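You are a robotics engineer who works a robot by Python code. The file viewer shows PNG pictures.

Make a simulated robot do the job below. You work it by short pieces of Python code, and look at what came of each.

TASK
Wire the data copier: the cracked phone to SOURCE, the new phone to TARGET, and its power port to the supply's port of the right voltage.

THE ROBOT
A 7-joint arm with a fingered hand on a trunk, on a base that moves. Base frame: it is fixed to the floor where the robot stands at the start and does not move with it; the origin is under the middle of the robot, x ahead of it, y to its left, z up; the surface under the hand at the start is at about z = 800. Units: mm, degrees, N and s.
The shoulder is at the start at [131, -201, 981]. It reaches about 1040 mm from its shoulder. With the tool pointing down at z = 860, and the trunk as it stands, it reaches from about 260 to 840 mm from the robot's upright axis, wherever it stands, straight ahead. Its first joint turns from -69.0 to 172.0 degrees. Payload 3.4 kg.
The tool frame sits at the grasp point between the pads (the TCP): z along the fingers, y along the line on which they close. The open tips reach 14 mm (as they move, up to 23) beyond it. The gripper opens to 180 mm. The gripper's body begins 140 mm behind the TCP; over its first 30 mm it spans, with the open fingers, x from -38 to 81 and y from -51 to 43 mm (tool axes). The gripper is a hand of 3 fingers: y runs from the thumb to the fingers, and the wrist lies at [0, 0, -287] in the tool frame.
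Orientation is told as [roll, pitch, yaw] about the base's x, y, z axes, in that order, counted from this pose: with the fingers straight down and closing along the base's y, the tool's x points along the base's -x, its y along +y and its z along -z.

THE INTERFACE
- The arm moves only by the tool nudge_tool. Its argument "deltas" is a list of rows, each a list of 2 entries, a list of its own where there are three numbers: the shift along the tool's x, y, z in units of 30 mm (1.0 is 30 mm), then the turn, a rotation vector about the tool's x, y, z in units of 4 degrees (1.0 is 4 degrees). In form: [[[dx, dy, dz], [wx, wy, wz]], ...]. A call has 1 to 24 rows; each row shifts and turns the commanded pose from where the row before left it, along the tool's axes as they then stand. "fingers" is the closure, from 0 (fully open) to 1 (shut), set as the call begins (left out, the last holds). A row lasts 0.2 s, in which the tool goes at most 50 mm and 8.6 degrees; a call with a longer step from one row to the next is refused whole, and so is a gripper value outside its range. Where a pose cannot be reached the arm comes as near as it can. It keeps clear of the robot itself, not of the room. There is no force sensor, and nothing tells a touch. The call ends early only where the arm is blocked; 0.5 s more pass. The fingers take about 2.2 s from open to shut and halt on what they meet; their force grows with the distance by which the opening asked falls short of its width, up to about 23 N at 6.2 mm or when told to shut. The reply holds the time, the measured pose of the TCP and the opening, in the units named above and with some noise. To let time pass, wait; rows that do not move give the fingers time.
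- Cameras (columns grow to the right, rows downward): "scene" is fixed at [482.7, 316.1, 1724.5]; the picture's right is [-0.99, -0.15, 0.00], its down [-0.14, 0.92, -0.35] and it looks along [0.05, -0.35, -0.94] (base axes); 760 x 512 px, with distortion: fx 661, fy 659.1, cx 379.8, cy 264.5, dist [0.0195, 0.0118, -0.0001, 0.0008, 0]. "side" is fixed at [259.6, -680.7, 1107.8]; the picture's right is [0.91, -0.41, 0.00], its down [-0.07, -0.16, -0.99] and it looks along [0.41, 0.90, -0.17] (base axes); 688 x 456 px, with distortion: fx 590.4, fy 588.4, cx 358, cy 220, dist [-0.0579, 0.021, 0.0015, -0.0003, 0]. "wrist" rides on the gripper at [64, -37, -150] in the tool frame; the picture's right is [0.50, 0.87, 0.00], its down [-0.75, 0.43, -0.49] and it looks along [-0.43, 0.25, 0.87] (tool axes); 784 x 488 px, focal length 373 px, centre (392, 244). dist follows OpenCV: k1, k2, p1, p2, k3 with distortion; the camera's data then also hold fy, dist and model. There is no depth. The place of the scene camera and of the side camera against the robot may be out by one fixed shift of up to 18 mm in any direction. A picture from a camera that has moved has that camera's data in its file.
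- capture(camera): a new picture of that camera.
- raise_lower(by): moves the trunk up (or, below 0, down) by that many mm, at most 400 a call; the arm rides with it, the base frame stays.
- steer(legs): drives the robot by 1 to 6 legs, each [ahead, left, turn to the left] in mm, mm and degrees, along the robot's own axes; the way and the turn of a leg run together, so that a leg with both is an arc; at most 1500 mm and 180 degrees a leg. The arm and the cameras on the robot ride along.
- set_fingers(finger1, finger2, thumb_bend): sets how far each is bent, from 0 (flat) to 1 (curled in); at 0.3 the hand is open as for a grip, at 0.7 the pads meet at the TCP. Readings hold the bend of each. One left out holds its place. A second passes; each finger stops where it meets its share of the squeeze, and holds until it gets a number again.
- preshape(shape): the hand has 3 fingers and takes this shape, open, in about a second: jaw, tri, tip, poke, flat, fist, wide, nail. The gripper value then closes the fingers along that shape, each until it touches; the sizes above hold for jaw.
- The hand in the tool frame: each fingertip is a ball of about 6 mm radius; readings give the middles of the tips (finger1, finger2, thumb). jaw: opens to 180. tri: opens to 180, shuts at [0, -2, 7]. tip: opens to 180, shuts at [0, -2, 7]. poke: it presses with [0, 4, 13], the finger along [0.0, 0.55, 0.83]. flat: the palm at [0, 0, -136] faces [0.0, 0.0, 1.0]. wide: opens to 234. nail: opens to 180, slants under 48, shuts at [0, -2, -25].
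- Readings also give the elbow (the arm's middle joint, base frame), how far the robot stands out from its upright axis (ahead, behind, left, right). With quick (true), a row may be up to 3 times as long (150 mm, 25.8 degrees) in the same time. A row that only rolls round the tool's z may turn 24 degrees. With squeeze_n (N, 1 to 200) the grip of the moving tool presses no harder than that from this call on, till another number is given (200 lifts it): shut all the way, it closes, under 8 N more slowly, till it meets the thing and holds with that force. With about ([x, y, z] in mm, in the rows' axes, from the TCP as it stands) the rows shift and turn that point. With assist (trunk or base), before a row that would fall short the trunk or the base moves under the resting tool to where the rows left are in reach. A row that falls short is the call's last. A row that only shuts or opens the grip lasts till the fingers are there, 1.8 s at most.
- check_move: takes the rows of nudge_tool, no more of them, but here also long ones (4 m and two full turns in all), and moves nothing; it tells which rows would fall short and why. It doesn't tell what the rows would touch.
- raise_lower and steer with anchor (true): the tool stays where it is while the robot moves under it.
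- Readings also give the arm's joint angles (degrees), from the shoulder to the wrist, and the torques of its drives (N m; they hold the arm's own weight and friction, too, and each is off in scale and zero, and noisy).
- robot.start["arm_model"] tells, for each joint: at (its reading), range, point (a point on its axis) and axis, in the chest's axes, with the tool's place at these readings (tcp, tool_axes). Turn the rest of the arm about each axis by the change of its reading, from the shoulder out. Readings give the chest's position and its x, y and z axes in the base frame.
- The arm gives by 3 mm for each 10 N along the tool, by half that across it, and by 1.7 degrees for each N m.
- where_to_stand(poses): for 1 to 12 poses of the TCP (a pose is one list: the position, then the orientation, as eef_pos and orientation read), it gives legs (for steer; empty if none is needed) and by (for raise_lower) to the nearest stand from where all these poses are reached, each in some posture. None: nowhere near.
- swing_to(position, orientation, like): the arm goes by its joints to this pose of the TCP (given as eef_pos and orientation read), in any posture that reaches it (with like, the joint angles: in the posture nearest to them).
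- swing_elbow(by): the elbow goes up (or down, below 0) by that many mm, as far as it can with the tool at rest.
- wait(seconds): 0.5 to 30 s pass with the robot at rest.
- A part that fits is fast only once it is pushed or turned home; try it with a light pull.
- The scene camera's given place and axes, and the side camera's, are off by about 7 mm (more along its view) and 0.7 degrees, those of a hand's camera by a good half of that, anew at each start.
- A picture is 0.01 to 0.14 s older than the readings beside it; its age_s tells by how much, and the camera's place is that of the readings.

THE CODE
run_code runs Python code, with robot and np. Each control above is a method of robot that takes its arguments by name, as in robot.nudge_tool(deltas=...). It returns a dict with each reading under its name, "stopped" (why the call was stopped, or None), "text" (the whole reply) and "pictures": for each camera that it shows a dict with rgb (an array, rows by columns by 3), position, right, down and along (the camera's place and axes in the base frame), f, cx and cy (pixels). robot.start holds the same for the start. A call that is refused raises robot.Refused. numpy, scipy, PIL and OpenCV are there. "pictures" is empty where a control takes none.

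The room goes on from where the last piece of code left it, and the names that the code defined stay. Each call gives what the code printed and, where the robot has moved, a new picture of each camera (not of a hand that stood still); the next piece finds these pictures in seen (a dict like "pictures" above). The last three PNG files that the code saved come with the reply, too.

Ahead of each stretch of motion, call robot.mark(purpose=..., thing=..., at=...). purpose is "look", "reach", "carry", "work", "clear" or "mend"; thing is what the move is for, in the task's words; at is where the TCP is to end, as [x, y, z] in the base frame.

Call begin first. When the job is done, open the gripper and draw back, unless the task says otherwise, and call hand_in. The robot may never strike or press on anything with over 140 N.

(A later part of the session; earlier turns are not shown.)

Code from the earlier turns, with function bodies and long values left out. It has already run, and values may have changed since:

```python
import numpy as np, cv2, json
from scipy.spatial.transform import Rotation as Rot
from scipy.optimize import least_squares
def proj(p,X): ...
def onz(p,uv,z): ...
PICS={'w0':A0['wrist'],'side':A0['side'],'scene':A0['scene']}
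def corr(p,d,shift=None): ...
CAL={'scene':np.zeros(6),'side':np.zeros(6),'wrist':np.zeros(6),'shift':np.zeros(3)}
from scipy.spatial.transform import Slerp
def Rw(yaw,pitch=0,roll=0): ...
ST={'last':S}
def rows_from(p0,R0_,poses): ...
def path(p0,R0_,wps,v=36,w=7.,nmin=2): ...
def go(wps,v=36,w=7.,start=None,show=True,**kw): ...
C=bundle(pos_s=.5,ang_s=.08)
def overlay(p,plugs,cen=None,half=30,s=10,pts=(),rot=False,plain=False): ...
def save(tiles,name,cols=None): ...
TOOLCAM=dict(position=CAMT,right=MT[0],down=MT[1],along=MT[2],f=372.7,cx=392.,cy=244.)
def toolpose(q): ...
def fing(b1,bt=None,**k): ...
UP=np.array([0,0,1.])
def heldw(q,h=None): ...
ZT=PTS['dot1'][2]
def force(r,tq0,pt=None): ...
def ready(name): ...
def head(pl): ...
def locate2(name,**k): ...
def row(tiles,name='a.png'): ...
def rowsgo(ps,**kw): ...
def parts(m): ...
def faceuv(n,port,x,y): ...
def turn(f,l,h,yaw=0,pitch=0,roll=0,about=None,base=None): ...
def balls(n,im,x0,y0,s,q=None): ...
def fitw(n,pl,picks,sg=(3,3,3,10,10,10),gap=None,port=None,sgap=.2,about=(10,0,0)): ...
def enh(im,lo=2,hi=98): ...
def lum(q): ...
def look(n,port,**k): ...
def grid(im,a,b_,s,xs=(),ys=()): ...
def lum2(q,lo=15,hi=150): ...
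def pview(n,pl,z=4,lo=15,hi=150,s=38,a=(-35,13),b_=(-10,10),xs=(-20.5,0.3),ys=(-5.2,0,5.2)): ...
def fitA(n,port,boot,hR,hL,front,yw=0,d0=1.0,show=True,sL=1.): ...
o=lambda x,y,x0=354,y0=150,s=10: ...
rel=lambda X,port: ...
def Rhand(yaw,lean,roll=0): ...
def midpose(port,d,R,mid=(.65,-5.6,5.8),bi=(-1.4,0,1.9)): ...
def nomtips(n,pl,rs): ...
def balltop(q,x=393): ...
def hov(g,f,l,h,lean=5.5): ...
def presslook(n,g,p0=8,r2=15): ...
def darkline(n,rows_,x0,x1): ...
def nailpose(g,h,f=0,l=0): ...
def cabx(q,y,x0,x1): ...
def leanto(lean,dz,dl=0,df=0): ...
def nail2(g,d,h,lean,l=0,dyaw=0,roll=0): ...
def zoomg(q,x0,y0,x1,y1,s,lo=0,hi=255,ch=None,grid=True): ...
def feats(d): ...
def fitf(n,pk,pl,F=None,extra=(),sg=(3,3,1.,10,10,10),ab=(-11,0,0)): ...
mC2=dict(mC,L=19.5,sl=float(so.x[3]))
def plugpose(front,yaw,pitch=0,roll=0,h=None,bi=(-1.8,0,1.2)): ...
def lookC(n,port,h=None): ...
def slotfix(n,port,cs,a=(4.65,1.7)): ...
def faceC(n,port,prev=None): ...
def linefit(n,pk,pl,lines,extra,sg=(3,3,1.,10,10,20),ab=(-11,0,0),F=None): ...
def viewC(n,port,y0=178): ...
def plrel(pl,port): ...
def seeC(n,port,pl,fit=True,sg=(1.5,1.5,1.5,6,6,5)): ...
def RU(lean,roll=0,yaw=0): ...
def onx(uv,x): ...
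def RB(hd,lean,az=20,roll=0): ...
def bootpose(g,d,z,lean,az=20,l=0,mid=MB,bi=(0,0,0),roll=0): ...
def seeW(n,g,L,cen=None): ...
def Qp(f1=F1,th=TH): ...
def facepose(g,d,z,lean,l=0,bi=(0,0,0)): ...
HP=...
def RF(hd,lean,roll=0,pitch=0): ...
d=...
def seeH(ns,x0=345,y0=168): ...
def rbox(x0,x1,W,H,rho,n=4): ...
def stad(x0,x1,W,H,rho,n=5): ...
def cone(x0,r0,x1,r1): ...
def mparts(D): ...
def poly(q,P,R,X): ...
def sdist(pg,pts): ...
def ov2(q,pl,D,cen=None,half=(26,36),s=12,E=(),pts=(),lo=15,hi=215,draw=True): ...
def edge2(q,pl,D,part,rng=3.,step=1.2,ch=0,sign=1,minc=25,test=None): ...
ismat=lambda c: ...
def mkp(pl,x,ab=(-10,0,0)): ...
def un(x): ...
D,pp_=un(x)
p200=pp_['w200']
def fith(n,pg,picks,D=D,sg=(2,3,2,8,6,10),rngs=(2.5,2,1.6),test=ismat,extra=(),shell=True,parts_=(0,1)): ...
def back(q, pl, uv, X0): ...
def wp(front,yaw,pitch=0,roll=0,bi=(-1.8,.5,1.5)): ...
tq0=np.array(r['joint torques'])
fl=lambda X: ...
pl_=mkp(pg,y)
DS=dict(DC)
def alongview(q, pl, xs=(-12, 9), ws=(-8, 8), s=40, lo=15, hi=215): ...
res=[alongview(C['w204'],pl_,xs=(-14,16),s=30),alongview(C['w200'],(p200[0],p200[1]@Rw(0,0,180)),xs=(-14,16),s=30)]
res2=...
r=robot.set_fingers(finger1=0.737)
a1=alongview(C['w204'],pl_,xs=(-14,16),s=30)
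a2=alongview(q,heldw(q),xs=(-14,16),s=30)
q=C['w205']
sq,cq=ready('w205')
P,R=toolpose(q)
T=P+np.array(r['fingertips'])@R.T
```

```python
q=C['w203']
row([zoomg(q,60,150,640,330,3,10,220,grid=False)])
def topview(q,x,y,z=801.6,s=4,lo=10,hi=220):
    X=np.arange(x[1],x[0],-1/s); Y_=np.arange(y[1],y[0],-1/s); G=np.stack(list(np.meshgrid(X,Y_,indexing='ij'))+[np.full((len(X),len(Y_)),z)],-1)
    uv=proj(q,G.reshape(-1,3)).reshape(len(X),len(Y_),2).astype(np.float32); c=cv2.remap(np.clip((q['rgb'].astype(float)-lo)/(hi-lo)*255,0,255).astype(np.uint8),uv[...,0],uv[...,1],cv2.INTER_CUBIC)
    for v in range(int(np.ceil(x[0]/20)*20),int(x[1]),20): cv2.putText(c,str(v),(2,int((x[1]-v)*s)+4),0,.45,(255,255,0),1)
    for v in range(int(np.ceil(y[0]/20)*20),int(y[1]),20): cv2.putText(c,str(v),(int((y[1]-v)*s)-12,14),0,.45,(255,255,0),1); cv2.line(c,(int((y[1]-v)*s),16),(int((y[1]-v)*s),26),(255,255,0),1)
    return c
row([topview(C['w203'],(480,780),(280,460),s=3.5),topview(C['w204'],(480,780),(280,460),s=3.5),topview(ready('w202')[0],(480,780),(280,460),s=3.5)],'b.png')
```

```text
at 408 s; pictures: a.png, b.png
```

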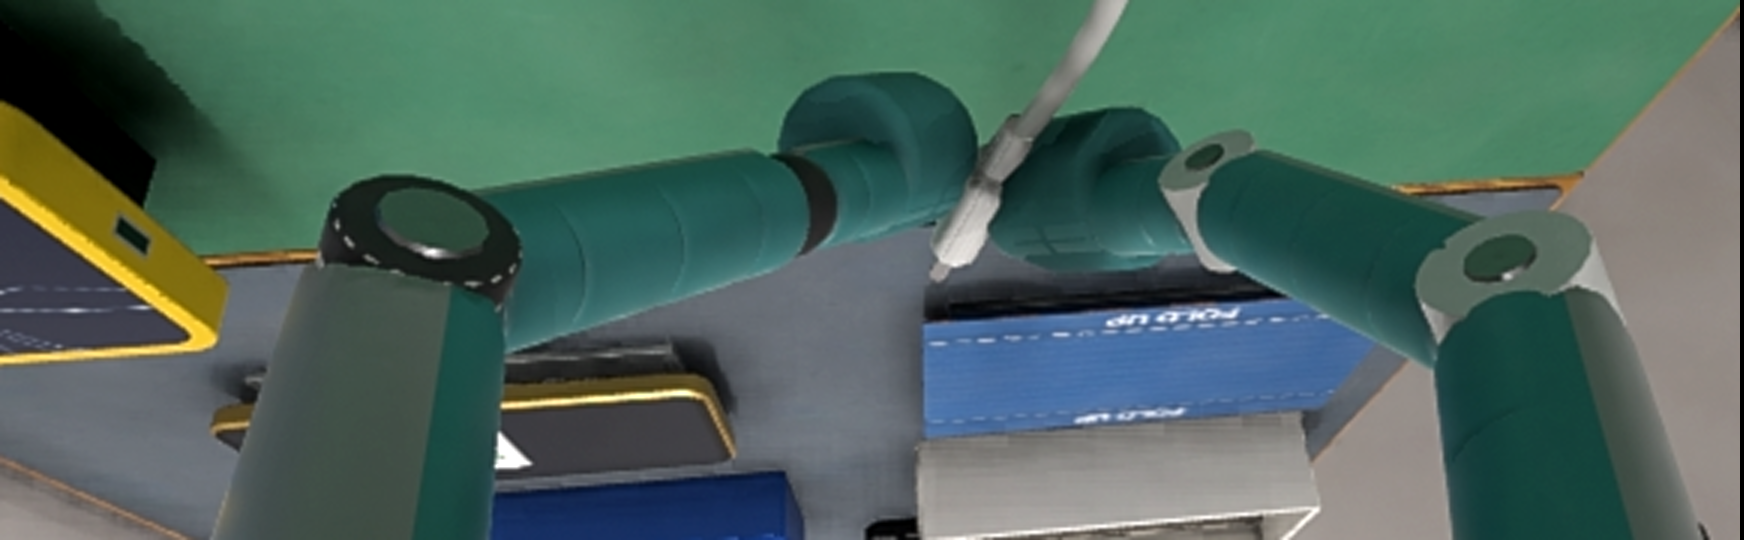

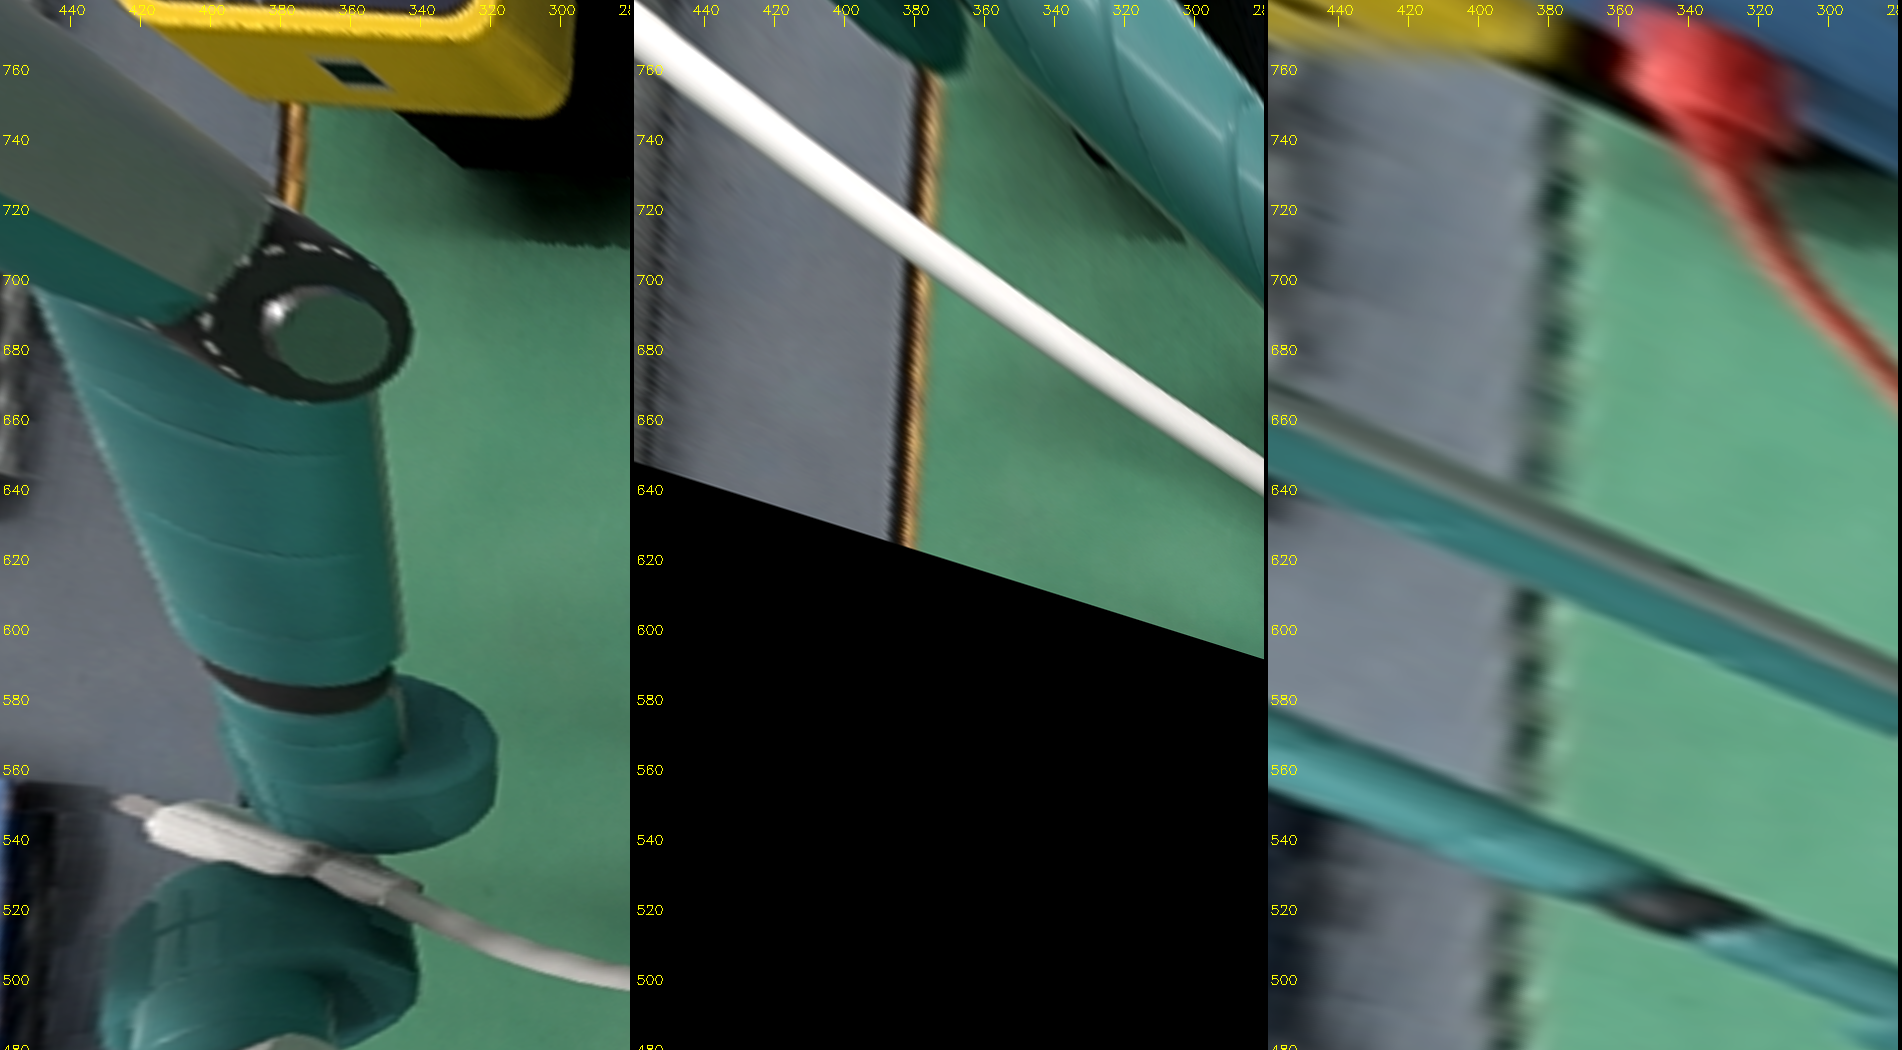

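```python
P,R=ST['cmd']; TB=np.array([0,-10.4,7.3]); ab=P+R@TB
seq=[(-3,0,-3,-1.5),(-10,-1,-11,-5),(-19,-3,-22,-10),(-26,-4,-33,-15),(-30,-5,-41,-19),(-31,-5,-44.3,-20)]
ps=[turn(f,l,h,roll=ro,about=ab) for f,l,h,ro in seq]; bi=np.array([-1.5,1.2,3.1])
for p_,R_ in ps: print([(p_+bi+R_@np.array(v)).round(0).tolist() for v in (TB,(0,-56,-70),HP['thB'],HP['cam'],HP['f2tip'])])
robot.mark(purpose='mend',thing='white data cable, small plug: lay it down to grip it anew',at=ps[-1][0].round(0).tolist())
r=rowsgo(ps); print('F',force(r,tq0),r['fingertips'])
locate2('w206'); q=C['w206']; sq,cq=ready('w206')
row([overlay(cq,[],cen=(270,455),half=(65,46),s=8),zoomg(sq,305,225,385,300,11,15,240,grid=False)])
```

```text
[[660.0, 304.0, 851.0], [616.0, 228.0, 831.0], [587.0, 180.0, 873.0], [525.0, 200.0, 873.0], [764.0, 245.0, 935.0]]
[[653.0, 303.0, 843.0], [609.0, 227.0, 828.0], [580.0, 181.0, 873.0], [518.0, 201.0, 872.0], [757.0, 250.0, 930.0]]
[[644.0, 302.0, 832.0], [600.0, 224.0, 824.0], [572.0, 183.0, 873.0], [509.0, 202.0, 870.0], [749.0, 256.0, 923.0]]
[[637.0, 301.0, 821.0], [592.0, 223.0, 820.0], [565.0, 186.0, 872.0], [502.0, 205.0, 869.0], [742.0, 263.0, 915.0]]
[[633.0, 300.0, 813.0], [588.0, 222.0, 818.0], [561.0, 189.0, 873.0], [498.0, 208.0, 868.0], [738.0, 269.0, 909.0]]
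[[632.0, 300.0, 810.0], [587.0, 223.0, 816.0], [560.0, 190.0, 871.0], [497.0, 209.0, 866.0], [737.0, 271.0, 906.0]]
F [ 1.55 -0.36 -2.08] [[-5.6, -1.4, 1.0], [-120.0, 68.9, -16.4], [-0.2, -9.4, 6.9]]
w206 []
w206 tool [629.93 300.19 822.  ] minus cmd [-1.39  0.14  2.49] [ 0.28  0.19 -0.37]
at 409 s; pictures: scene, wrist, side, a.png
```

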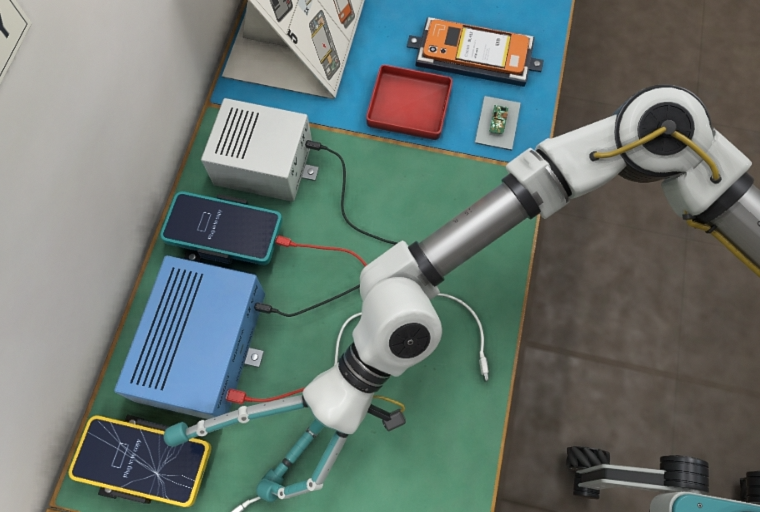

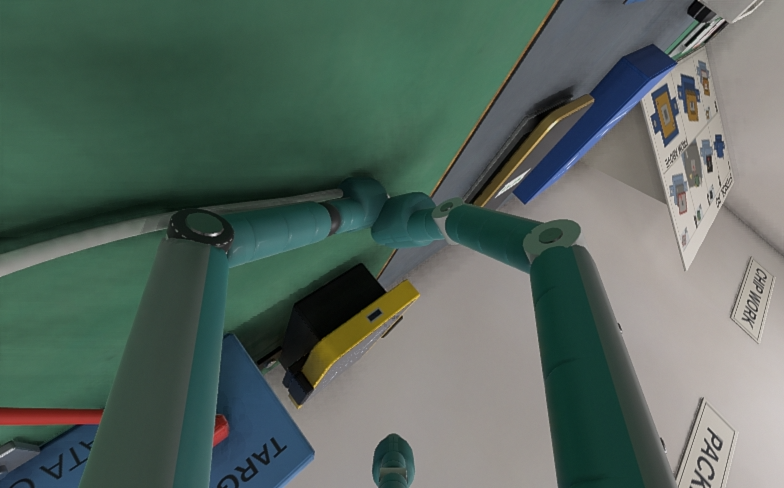

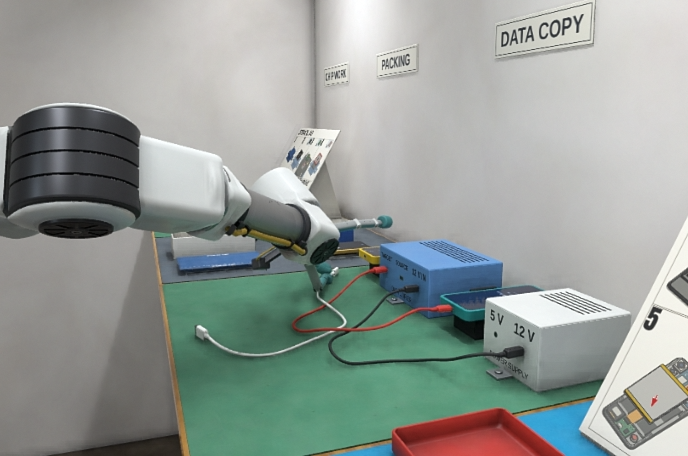

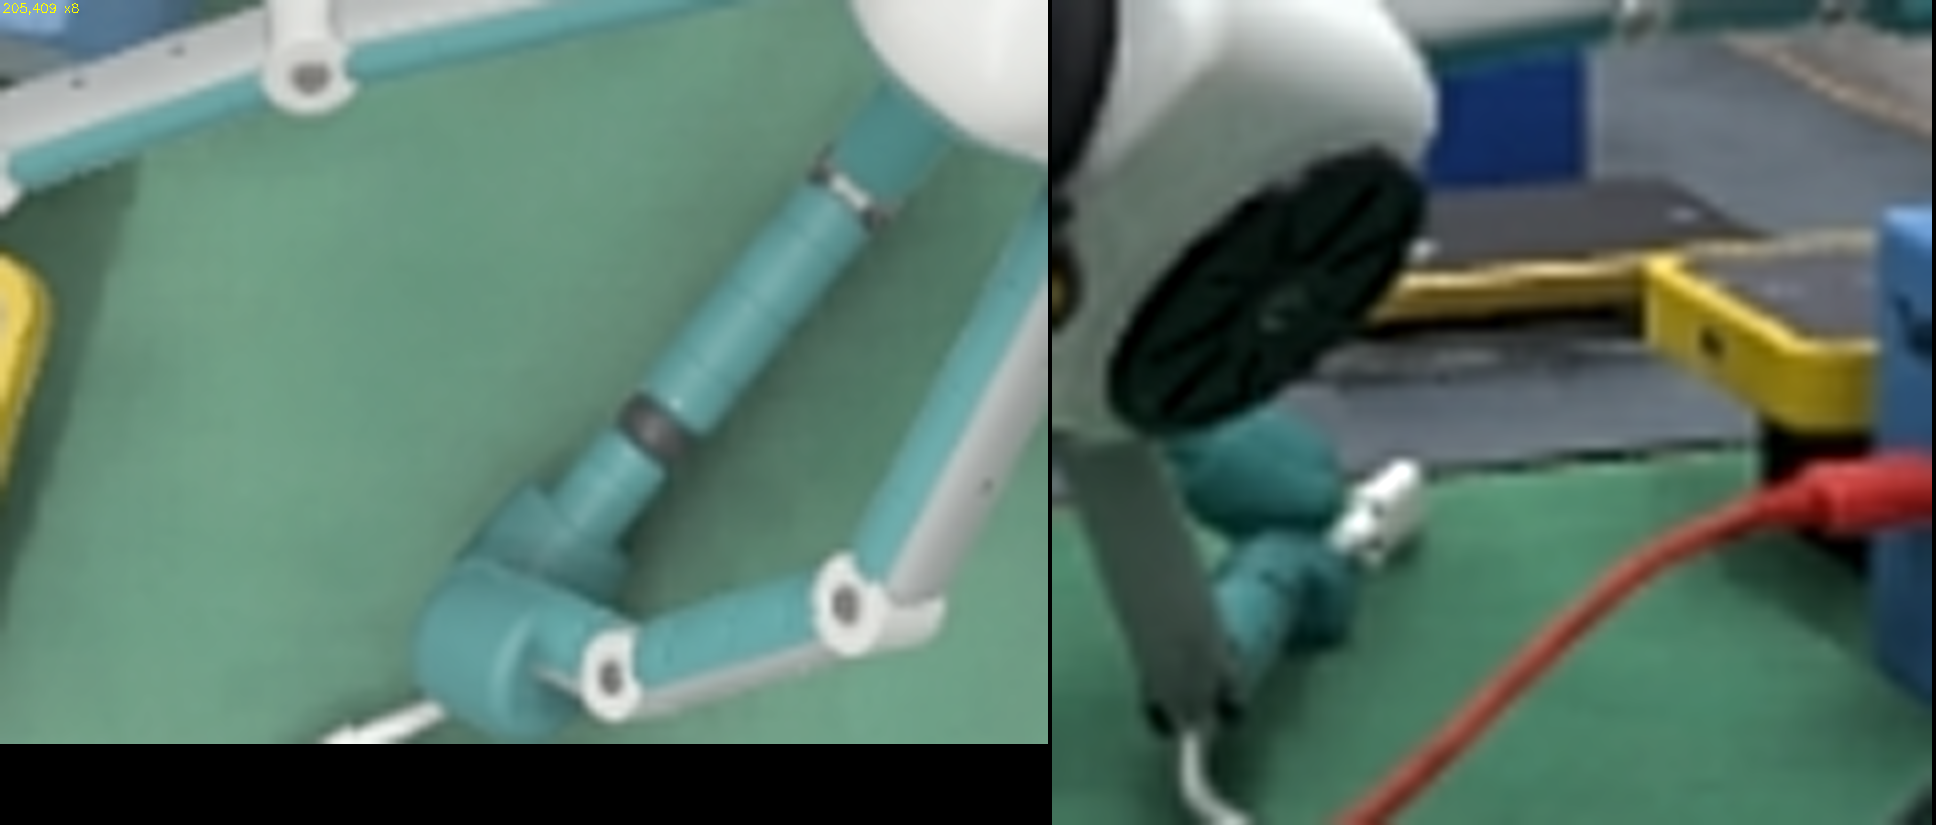

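```python
row([zoomg(cq,222,490,268,512,22,15,255),zoomg(sq,322,260,346,284,34,15,255)])
for uv in [(247,501),(238,507),(233,511)]: print(uv,[onz(cq,uv,z).round(1).tolist() for z in (805.3,807.6)])
for uv in [(331,273.5),(337,268),(335,271)]: print(uv,[onz(sq,uv,z).round(1).tolist() for z in (805.3,807.6)])
```

```text
(247, 501) [[653.1, 322.0, 805.3], [652.7, 322.0, 807.6]]
(238, 507) [[662.7, 330.9, 805.3], [662.3, 330.8, 807.6]]
(233, 511) [[667.8, 336.6, 805.3], [667.4, 336.5, 807.6]]
(331, 273.5) [[653.3, 329.4, 805.3], [650.2, 321.4, 807.6]]
(337, 268) [[679.3, 363.6, 805.3], [676.0, 355.4, 807.6]]
(335, 271) [[667.1, 343.7, 805.3], [663.9, 335.6, 807.6]]
at 409 s; pictures: a.png
```

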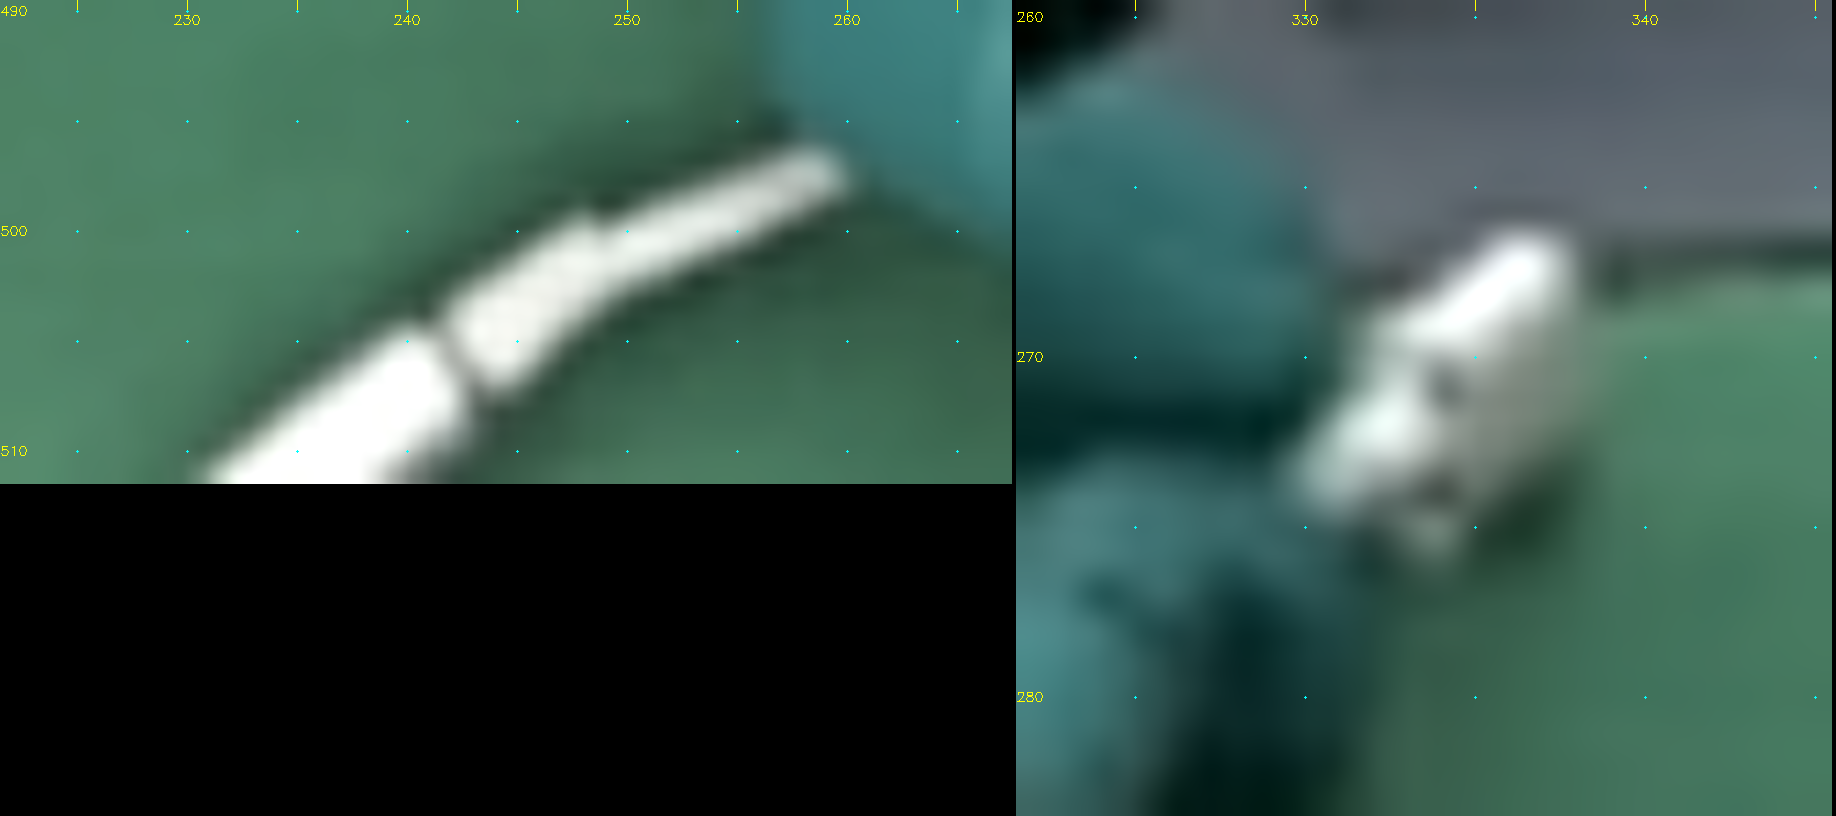

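```python
hd=47.; rear=onz(cq,(242,506.2),807.6); gC=(rear+Rw(hd)[:,0]*20,Rw(hd,0,90),mC2); print(gC[0])
F1=np.array([.3,1.5,3.6]); TH=np.array([0,-14.8,7.4]); MP=(F1+TH)/2
bi=(-1.5,.8,2.0); a=facepose(gC,14.5,812,28,l=6.5,bi=bi); hv=(a[0]+UP*16,a[1]); P,R=ST['cmd']
sl=Slerp([0,1],Rot.from_matrix([R,a[1]]))
wps=[(P+UP*16,sl(.1).as_matrix()),(.5*(P+hv[0])+UP*18,sl(.6).as_matrix()),hv]
for p_,R_ in path(P,R,wps,20,7.5)[::2]+[a]: print([(p_+bi+R_@np.array(v)).round(0).astype(int).tolist() for v in (TB,(0,-56,-70),HP['f1K2'],HP['cam'],HP['f2tip'],HP['wrist'])])
print(robot.check_move(deltas=rows_from(P,R,wps+[a]))['text'])
s2_=ready('w202')[0]
print([onz(s2_,(345,258),802).round(0),onz(s2_,(345,257),802).round(0)])
row([zoomg(s2_,280,225,400,275,14,15,255)])
```

```text
[671.11 343.71 807.6 ]
[[632, 300, 815], [589, 221, 823], [597, 304, 850], [499, 207, 873], [737, 276, 913], [496, 107, 992]]
[[633, 299, 828], [600, 218, 847], [596, 304, 859], [508, 201, 892], [732, 305, 935], [506, 123, 1027]]
[[638, 304, 832], [614, 224, 865], [597, 310, 859], [520, 203, 906], [724, 345, 943], [516, 153, 1053]]
[[645, 313, 835], [627, 237, 881], [601, 317, 857], [534, 211, 919], [713, 386, 941], [522, 189, 1073]]
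[[650, 320, 835], [639, 254, 894], [604, 323, 853], [546, 222, 930], [699, 421, 929], [522, 228, 1084]]
[[656, 330, 831], [648, 274, 901], [609, 329, 844], [557, 237, 936], [682, 452, 906], [517, 268, 1083]]
[[660, 335, 827], [651, 287, 902], [612, 332, 839], [562, 246, 937], [672, 467, 889], [513, 290, 1078]]
[[660, 335, 811], [651, 287, 886], [612, 332, 823], [562, 246, 921], [672, 467, 873], [513, 290, 1062]]
every row is in reach
fingertips at the last pose, as now bent (base frame): [[655.0, 344.0, 817.0], [674.0, 466.0, 873.0], [660.0, 336.0, 811.0]]
[array([731., 448., 802.]), array([735., 456., 802.])]
at 409 s; pictures: scene, wrist, side, a.png
```

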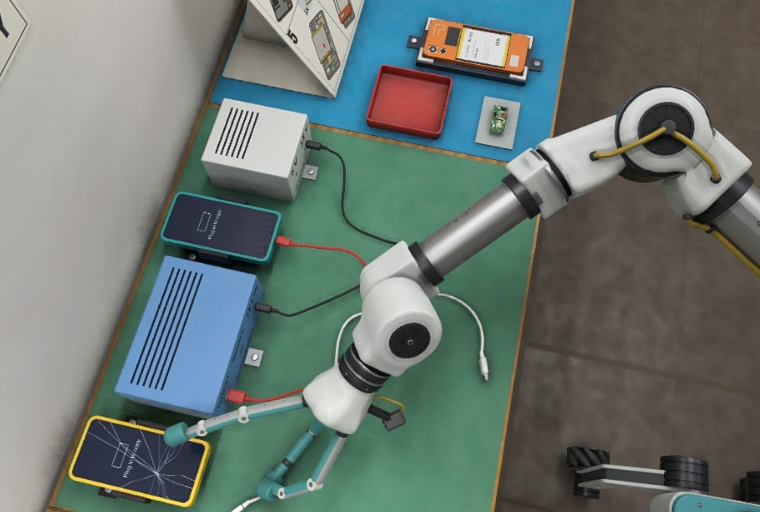

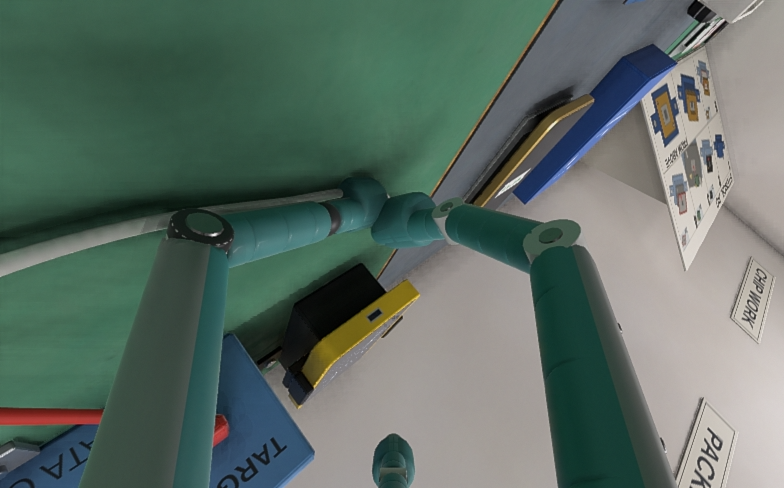

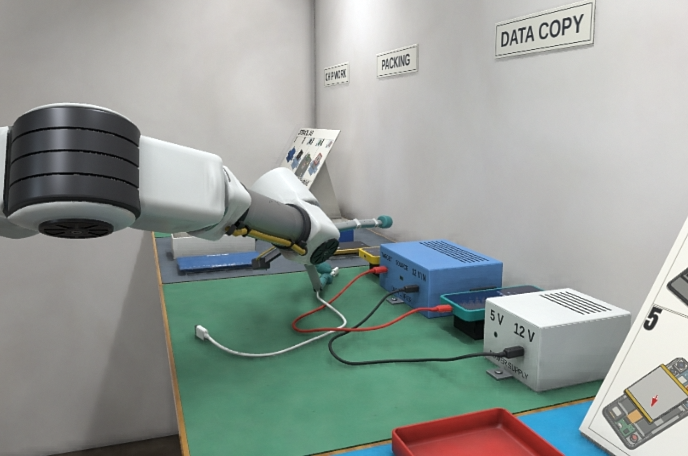

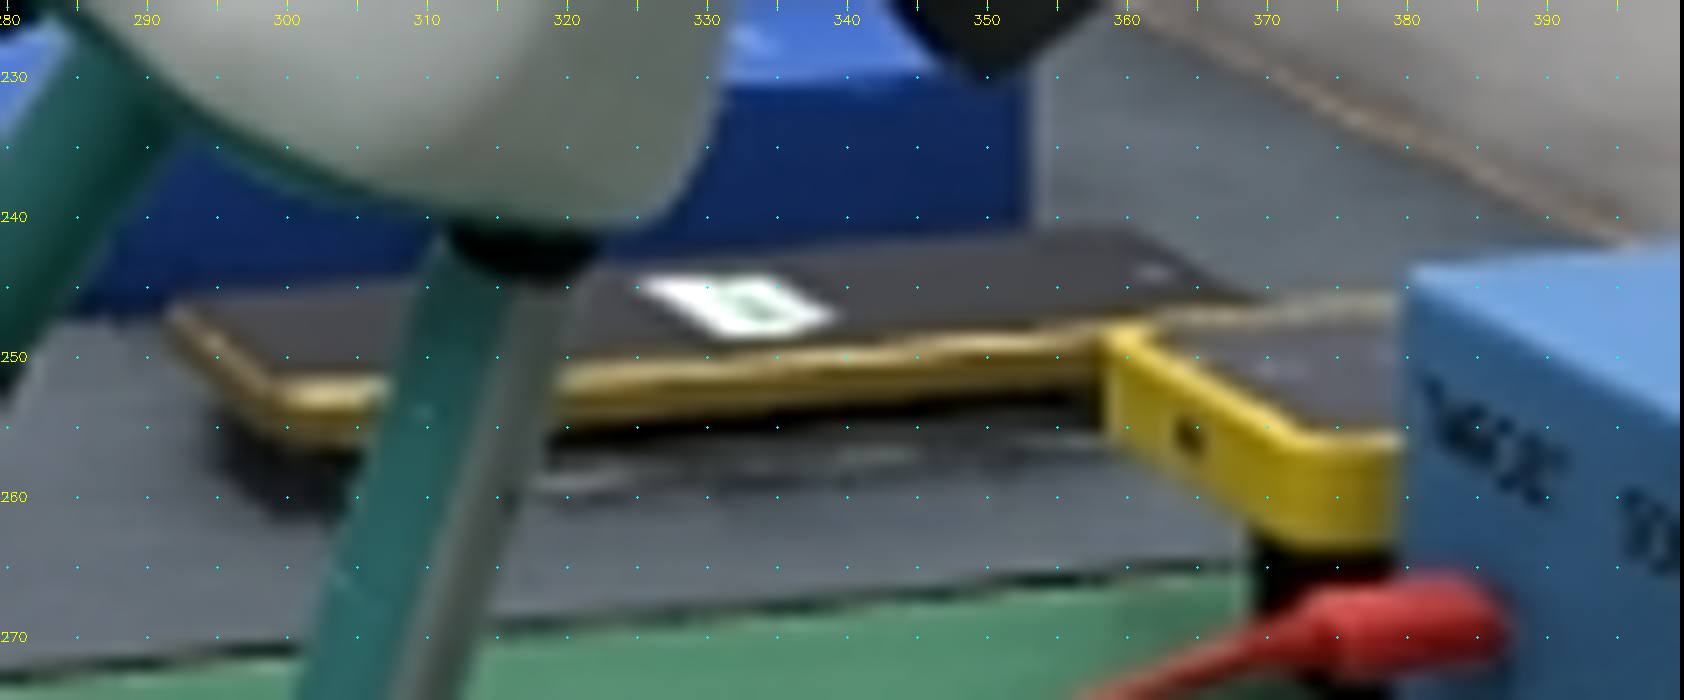

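```python
import inspect
robot.mark(purpose='mend',thing='small plug of the white cable',at=[float(x) for x in hv[0]])
r=go(wps,v=20,w=7.5)
r=fing(0.718,0.615)
seeW('w207',gC,[F1,TH])
```

```text
rows 13 err [-1.55 -0.16  1.57] [0.21 0.13 0.09]
{'stopped': None, 'clock': 412.6, 'eef_pos': [649.7, 340.7, 831.1], 'orientation': [-12.3, -28.3, 45.8], 'bend': [0.74, 0.0, 0.69], 'fingertips': [[-5.6, -1.4, 1.0], [-120.0, 68.9, -16.4], [-0.2, -9.4, 6.9]], 'joint angles': [143.6, 11.8, -126.9, 67.8, -64.1, 49.5, 95.3], 'joint torques': [27.06, 0.57, 7.42, -6.51, 0.55, -0.2, -0.09], 'elbow': [273.3, 28.8, 1154.6]}
bend [0.71, 0.0, 0.61] tips [[3.2, 2.8, 5.7], [0.4, -25.6, 6.9]] centres 28.56 tq [26.06, 1.26, 7.36, -6.36, 0.46, -0.3, -0.03] None
w207 []
w207 tool [649.7  341.4  832.35] minus cmd [-1.55  0.54  2.82] [ 0.23  0.06 -0.  ]
tips (fwd,left,height) [[-14.7, 14.7, 27.8], [-14.7, -2.0, 27.8]]
at 413 s; pictures: scene, wrist, side, a.png, b.png
```

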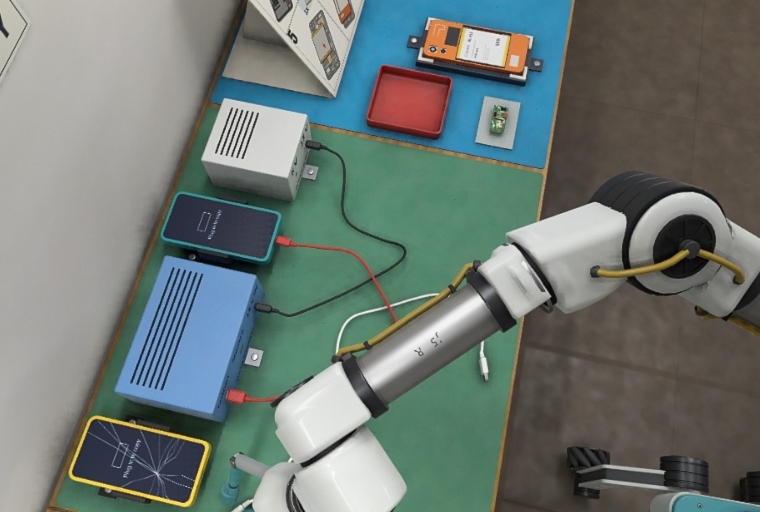

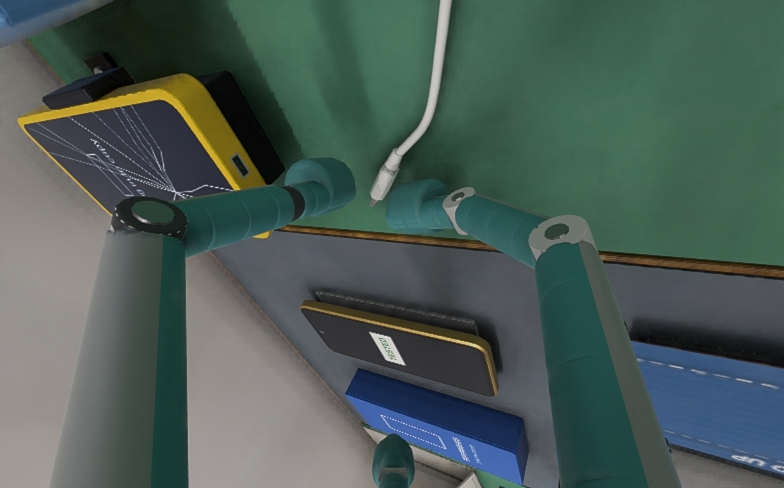

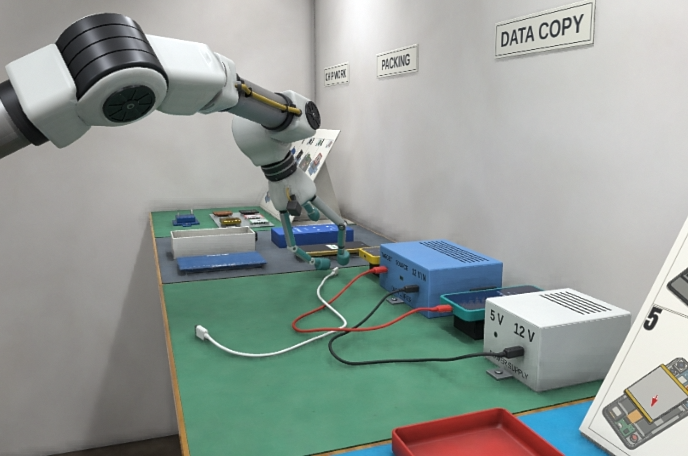

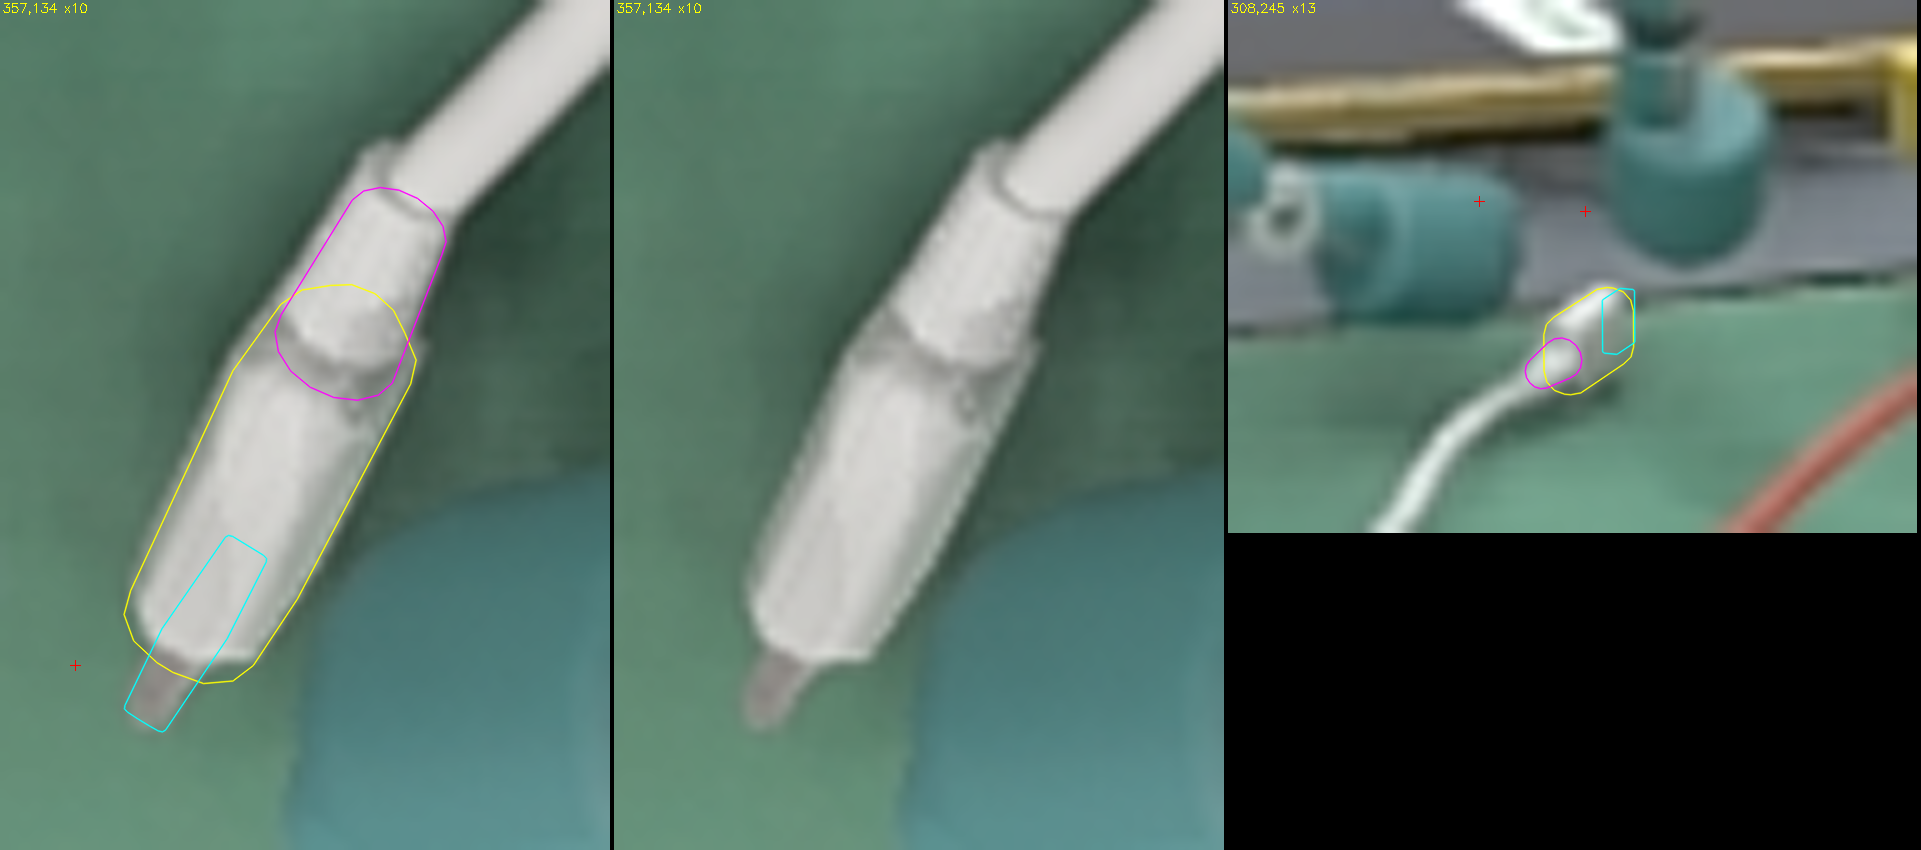

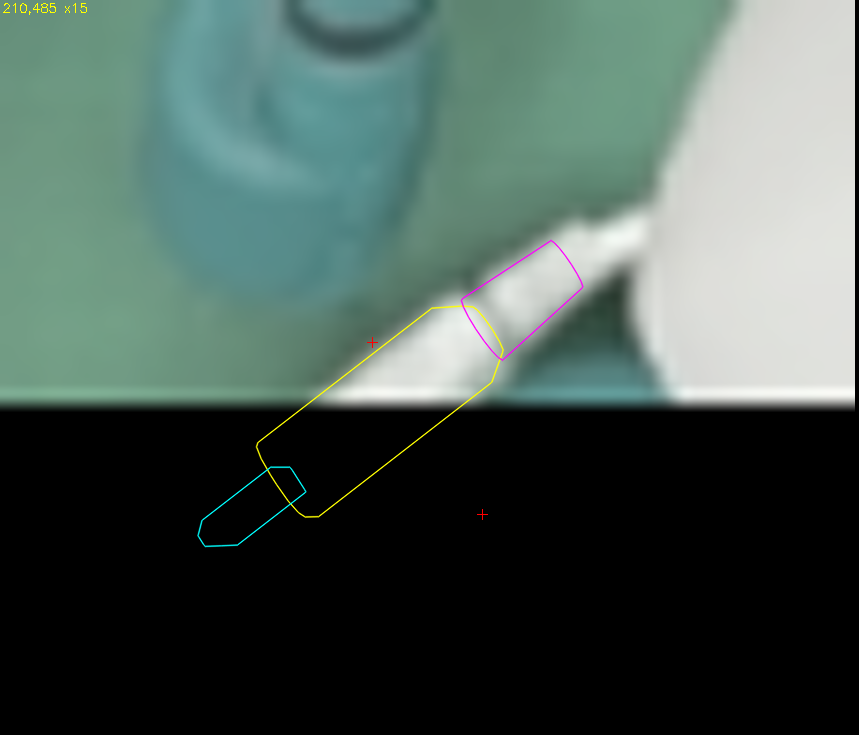

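```python
q=C['w207']; sq,cq=ready('w207')
pg=mkp(gC,[-1.2,0,0,0,0,0])
pl=pg
for rng in (3,2.5,2):
    E0=edge2(q,pl,DS,0,rng,ch='y',test=ismat)
    sg=np.array([3,3,.3,8,1,6])
    base=pl
    so=least_squares(lambda y:np.r_[sdist(poly(q,*mkp(base,y),mparts(DS)[0]),E0)/.3,y/sg],np.zeros(6),loss='soft_l1'); pl=mkp(base,so.x); print(so.x.round(2),len(E0))
print(pl[0],Rot.from_matrix(pl[1]).as_euler('ZYX',degrees=True))
row([ov2(q,pl,DS,E=[E0]),ov2(sq,pl,DS,half=(16,16),s=18),ov2(cq,pl,DS,cen=(238,496),half=(18,15),s=16)])
```

```text
[-0.77 -0.   -0.08  1.29 -0.09 -2.55] 50
[ 0.21 -0.03 -0.06 -0.13 -0.24  0.42] 52
[ 0.18 -0.03 -0.06  0.01 -0.2   0.39] 50
[669.92 342.66 807.48] [48.16 -0.53 88.26]
at 413 s; pictures: a.png
```

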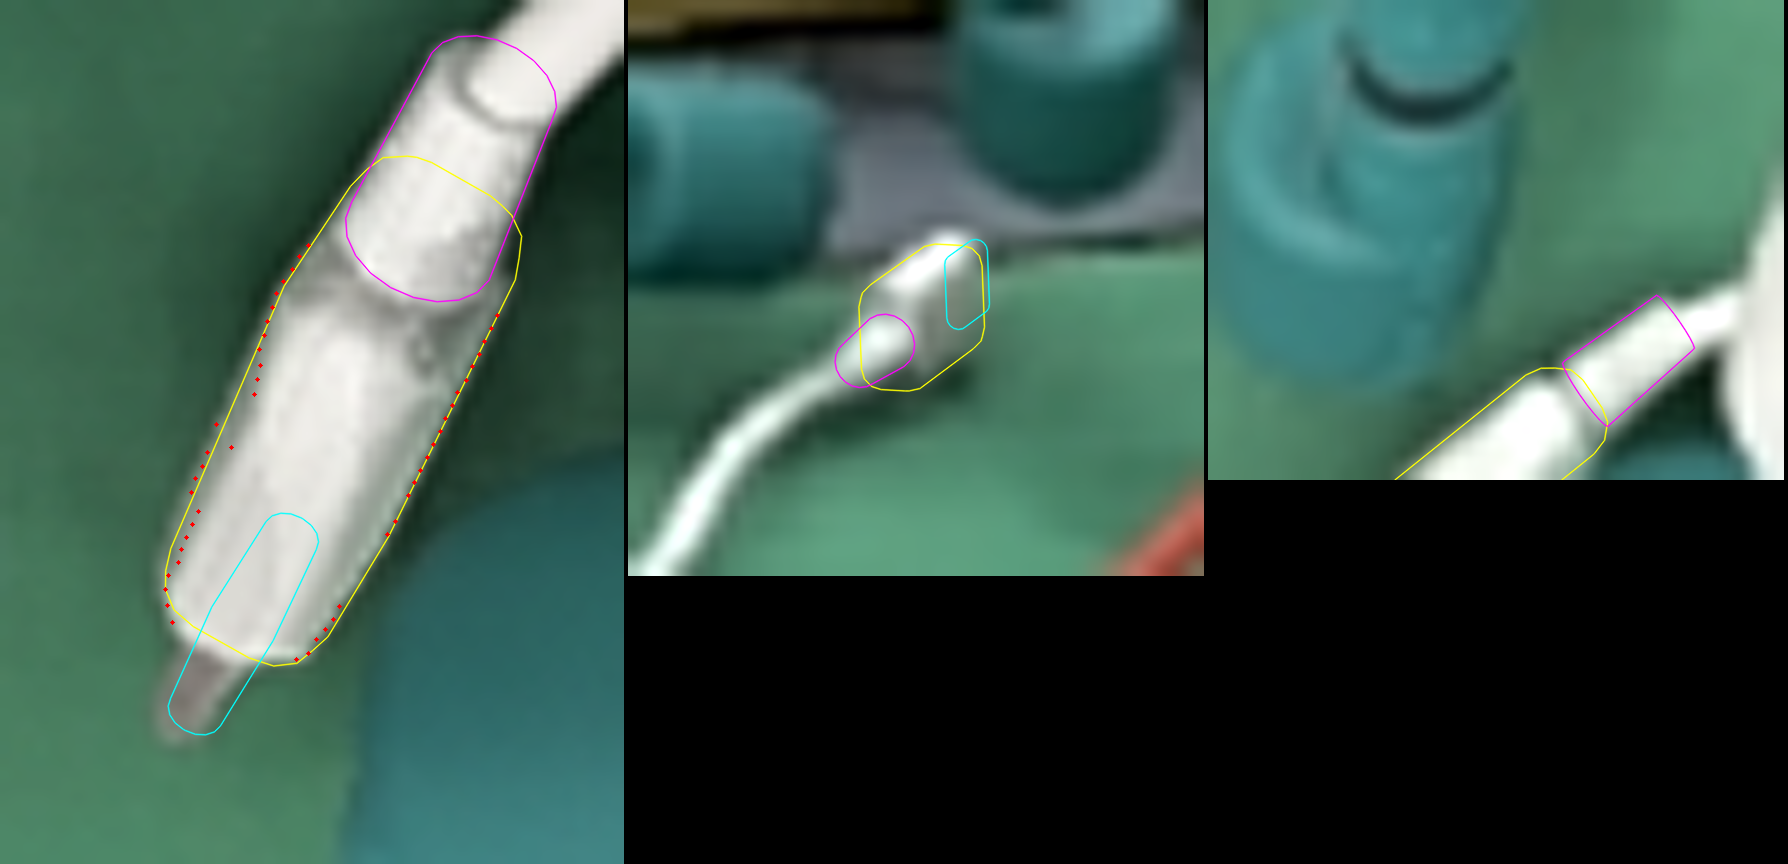

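```python
gC=(pl[0].copy(),Rw(47.5)@Rw(0,0,90),gC[2]); gC[0][2]=807.5
print(gC[1].round(2))
TT=[];
for i in range(8):
    r_=robot.capture(camera='wrist'); TT.append(r_['fingertips']); 
print(np.mean(TT,0).round(1),r_['bend'])
P,R=toolpose(C['w207']); T=P+np.mean(TT,0)[[0,2]]@R.T; d=(T-gC[0])@Rw(head(gC)); d[:,2]=T[:,2]-ZT; print(d.round(1))
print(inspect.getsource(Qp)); print(F1,TH,MP)
```

```text
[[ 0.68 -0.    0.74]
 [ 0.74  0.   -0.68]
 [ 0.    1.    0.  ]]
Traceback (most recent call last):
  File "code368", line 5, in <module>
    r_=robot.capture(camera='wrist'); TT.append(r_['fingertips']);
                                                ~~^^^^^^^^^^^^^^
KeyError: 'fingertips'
at 413 s; pictures: none, as the robot has not moved
```

```python
print(F1,TH,MP); print(PICS['w207']['tips'])
P,R=toolpose(C['w207'])
for L in (F1,(3.2,2.8,5.7),TH):
    T=P+R@np.array(L); d=(T-gC[0])@Rw(head(gC)); d[2]=T[2]-ZT; print(L,d.round(1))
q=C['w207']
im=zoomg(q,375,165,475,245,12,15,215,grid=False)
for L,col in ((F1,(255,0,0)),((3.2,2.8,5.7),(255,255,0))):
    T=P+R@np.array(L); uv=proj(q,T)[0]; dist=np.linalg.norm(T-q['position'])
    cv2.circle(im,tuple(int(v) for v in (uv-[375,165]+.5)*12),int(6.3/dist*373*12),col,1)
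save(im,'a.png')
```

```text
[0.3 1.5 3.6] [  0.  -14.8   7.4] [ 0.15 -6.65  5.5 ]
[[   3.2    2.8    5.7]
 [-120.    68.9  -16.4]
 [   0.4  -25.6    6.9]]
[0.3 1.5 3.6] [-13.   14.7  27.8]
(3.2, 2.8, 5.7) [-14.4  15.6  24.4]
[  0.  -14.8   7.4] [-13.2  -2.   27.8]
at 413 s; pictures: none, as the robot has not moved
```

```python
row([im])
```

```text
at 413 s; pictures: a.png
```

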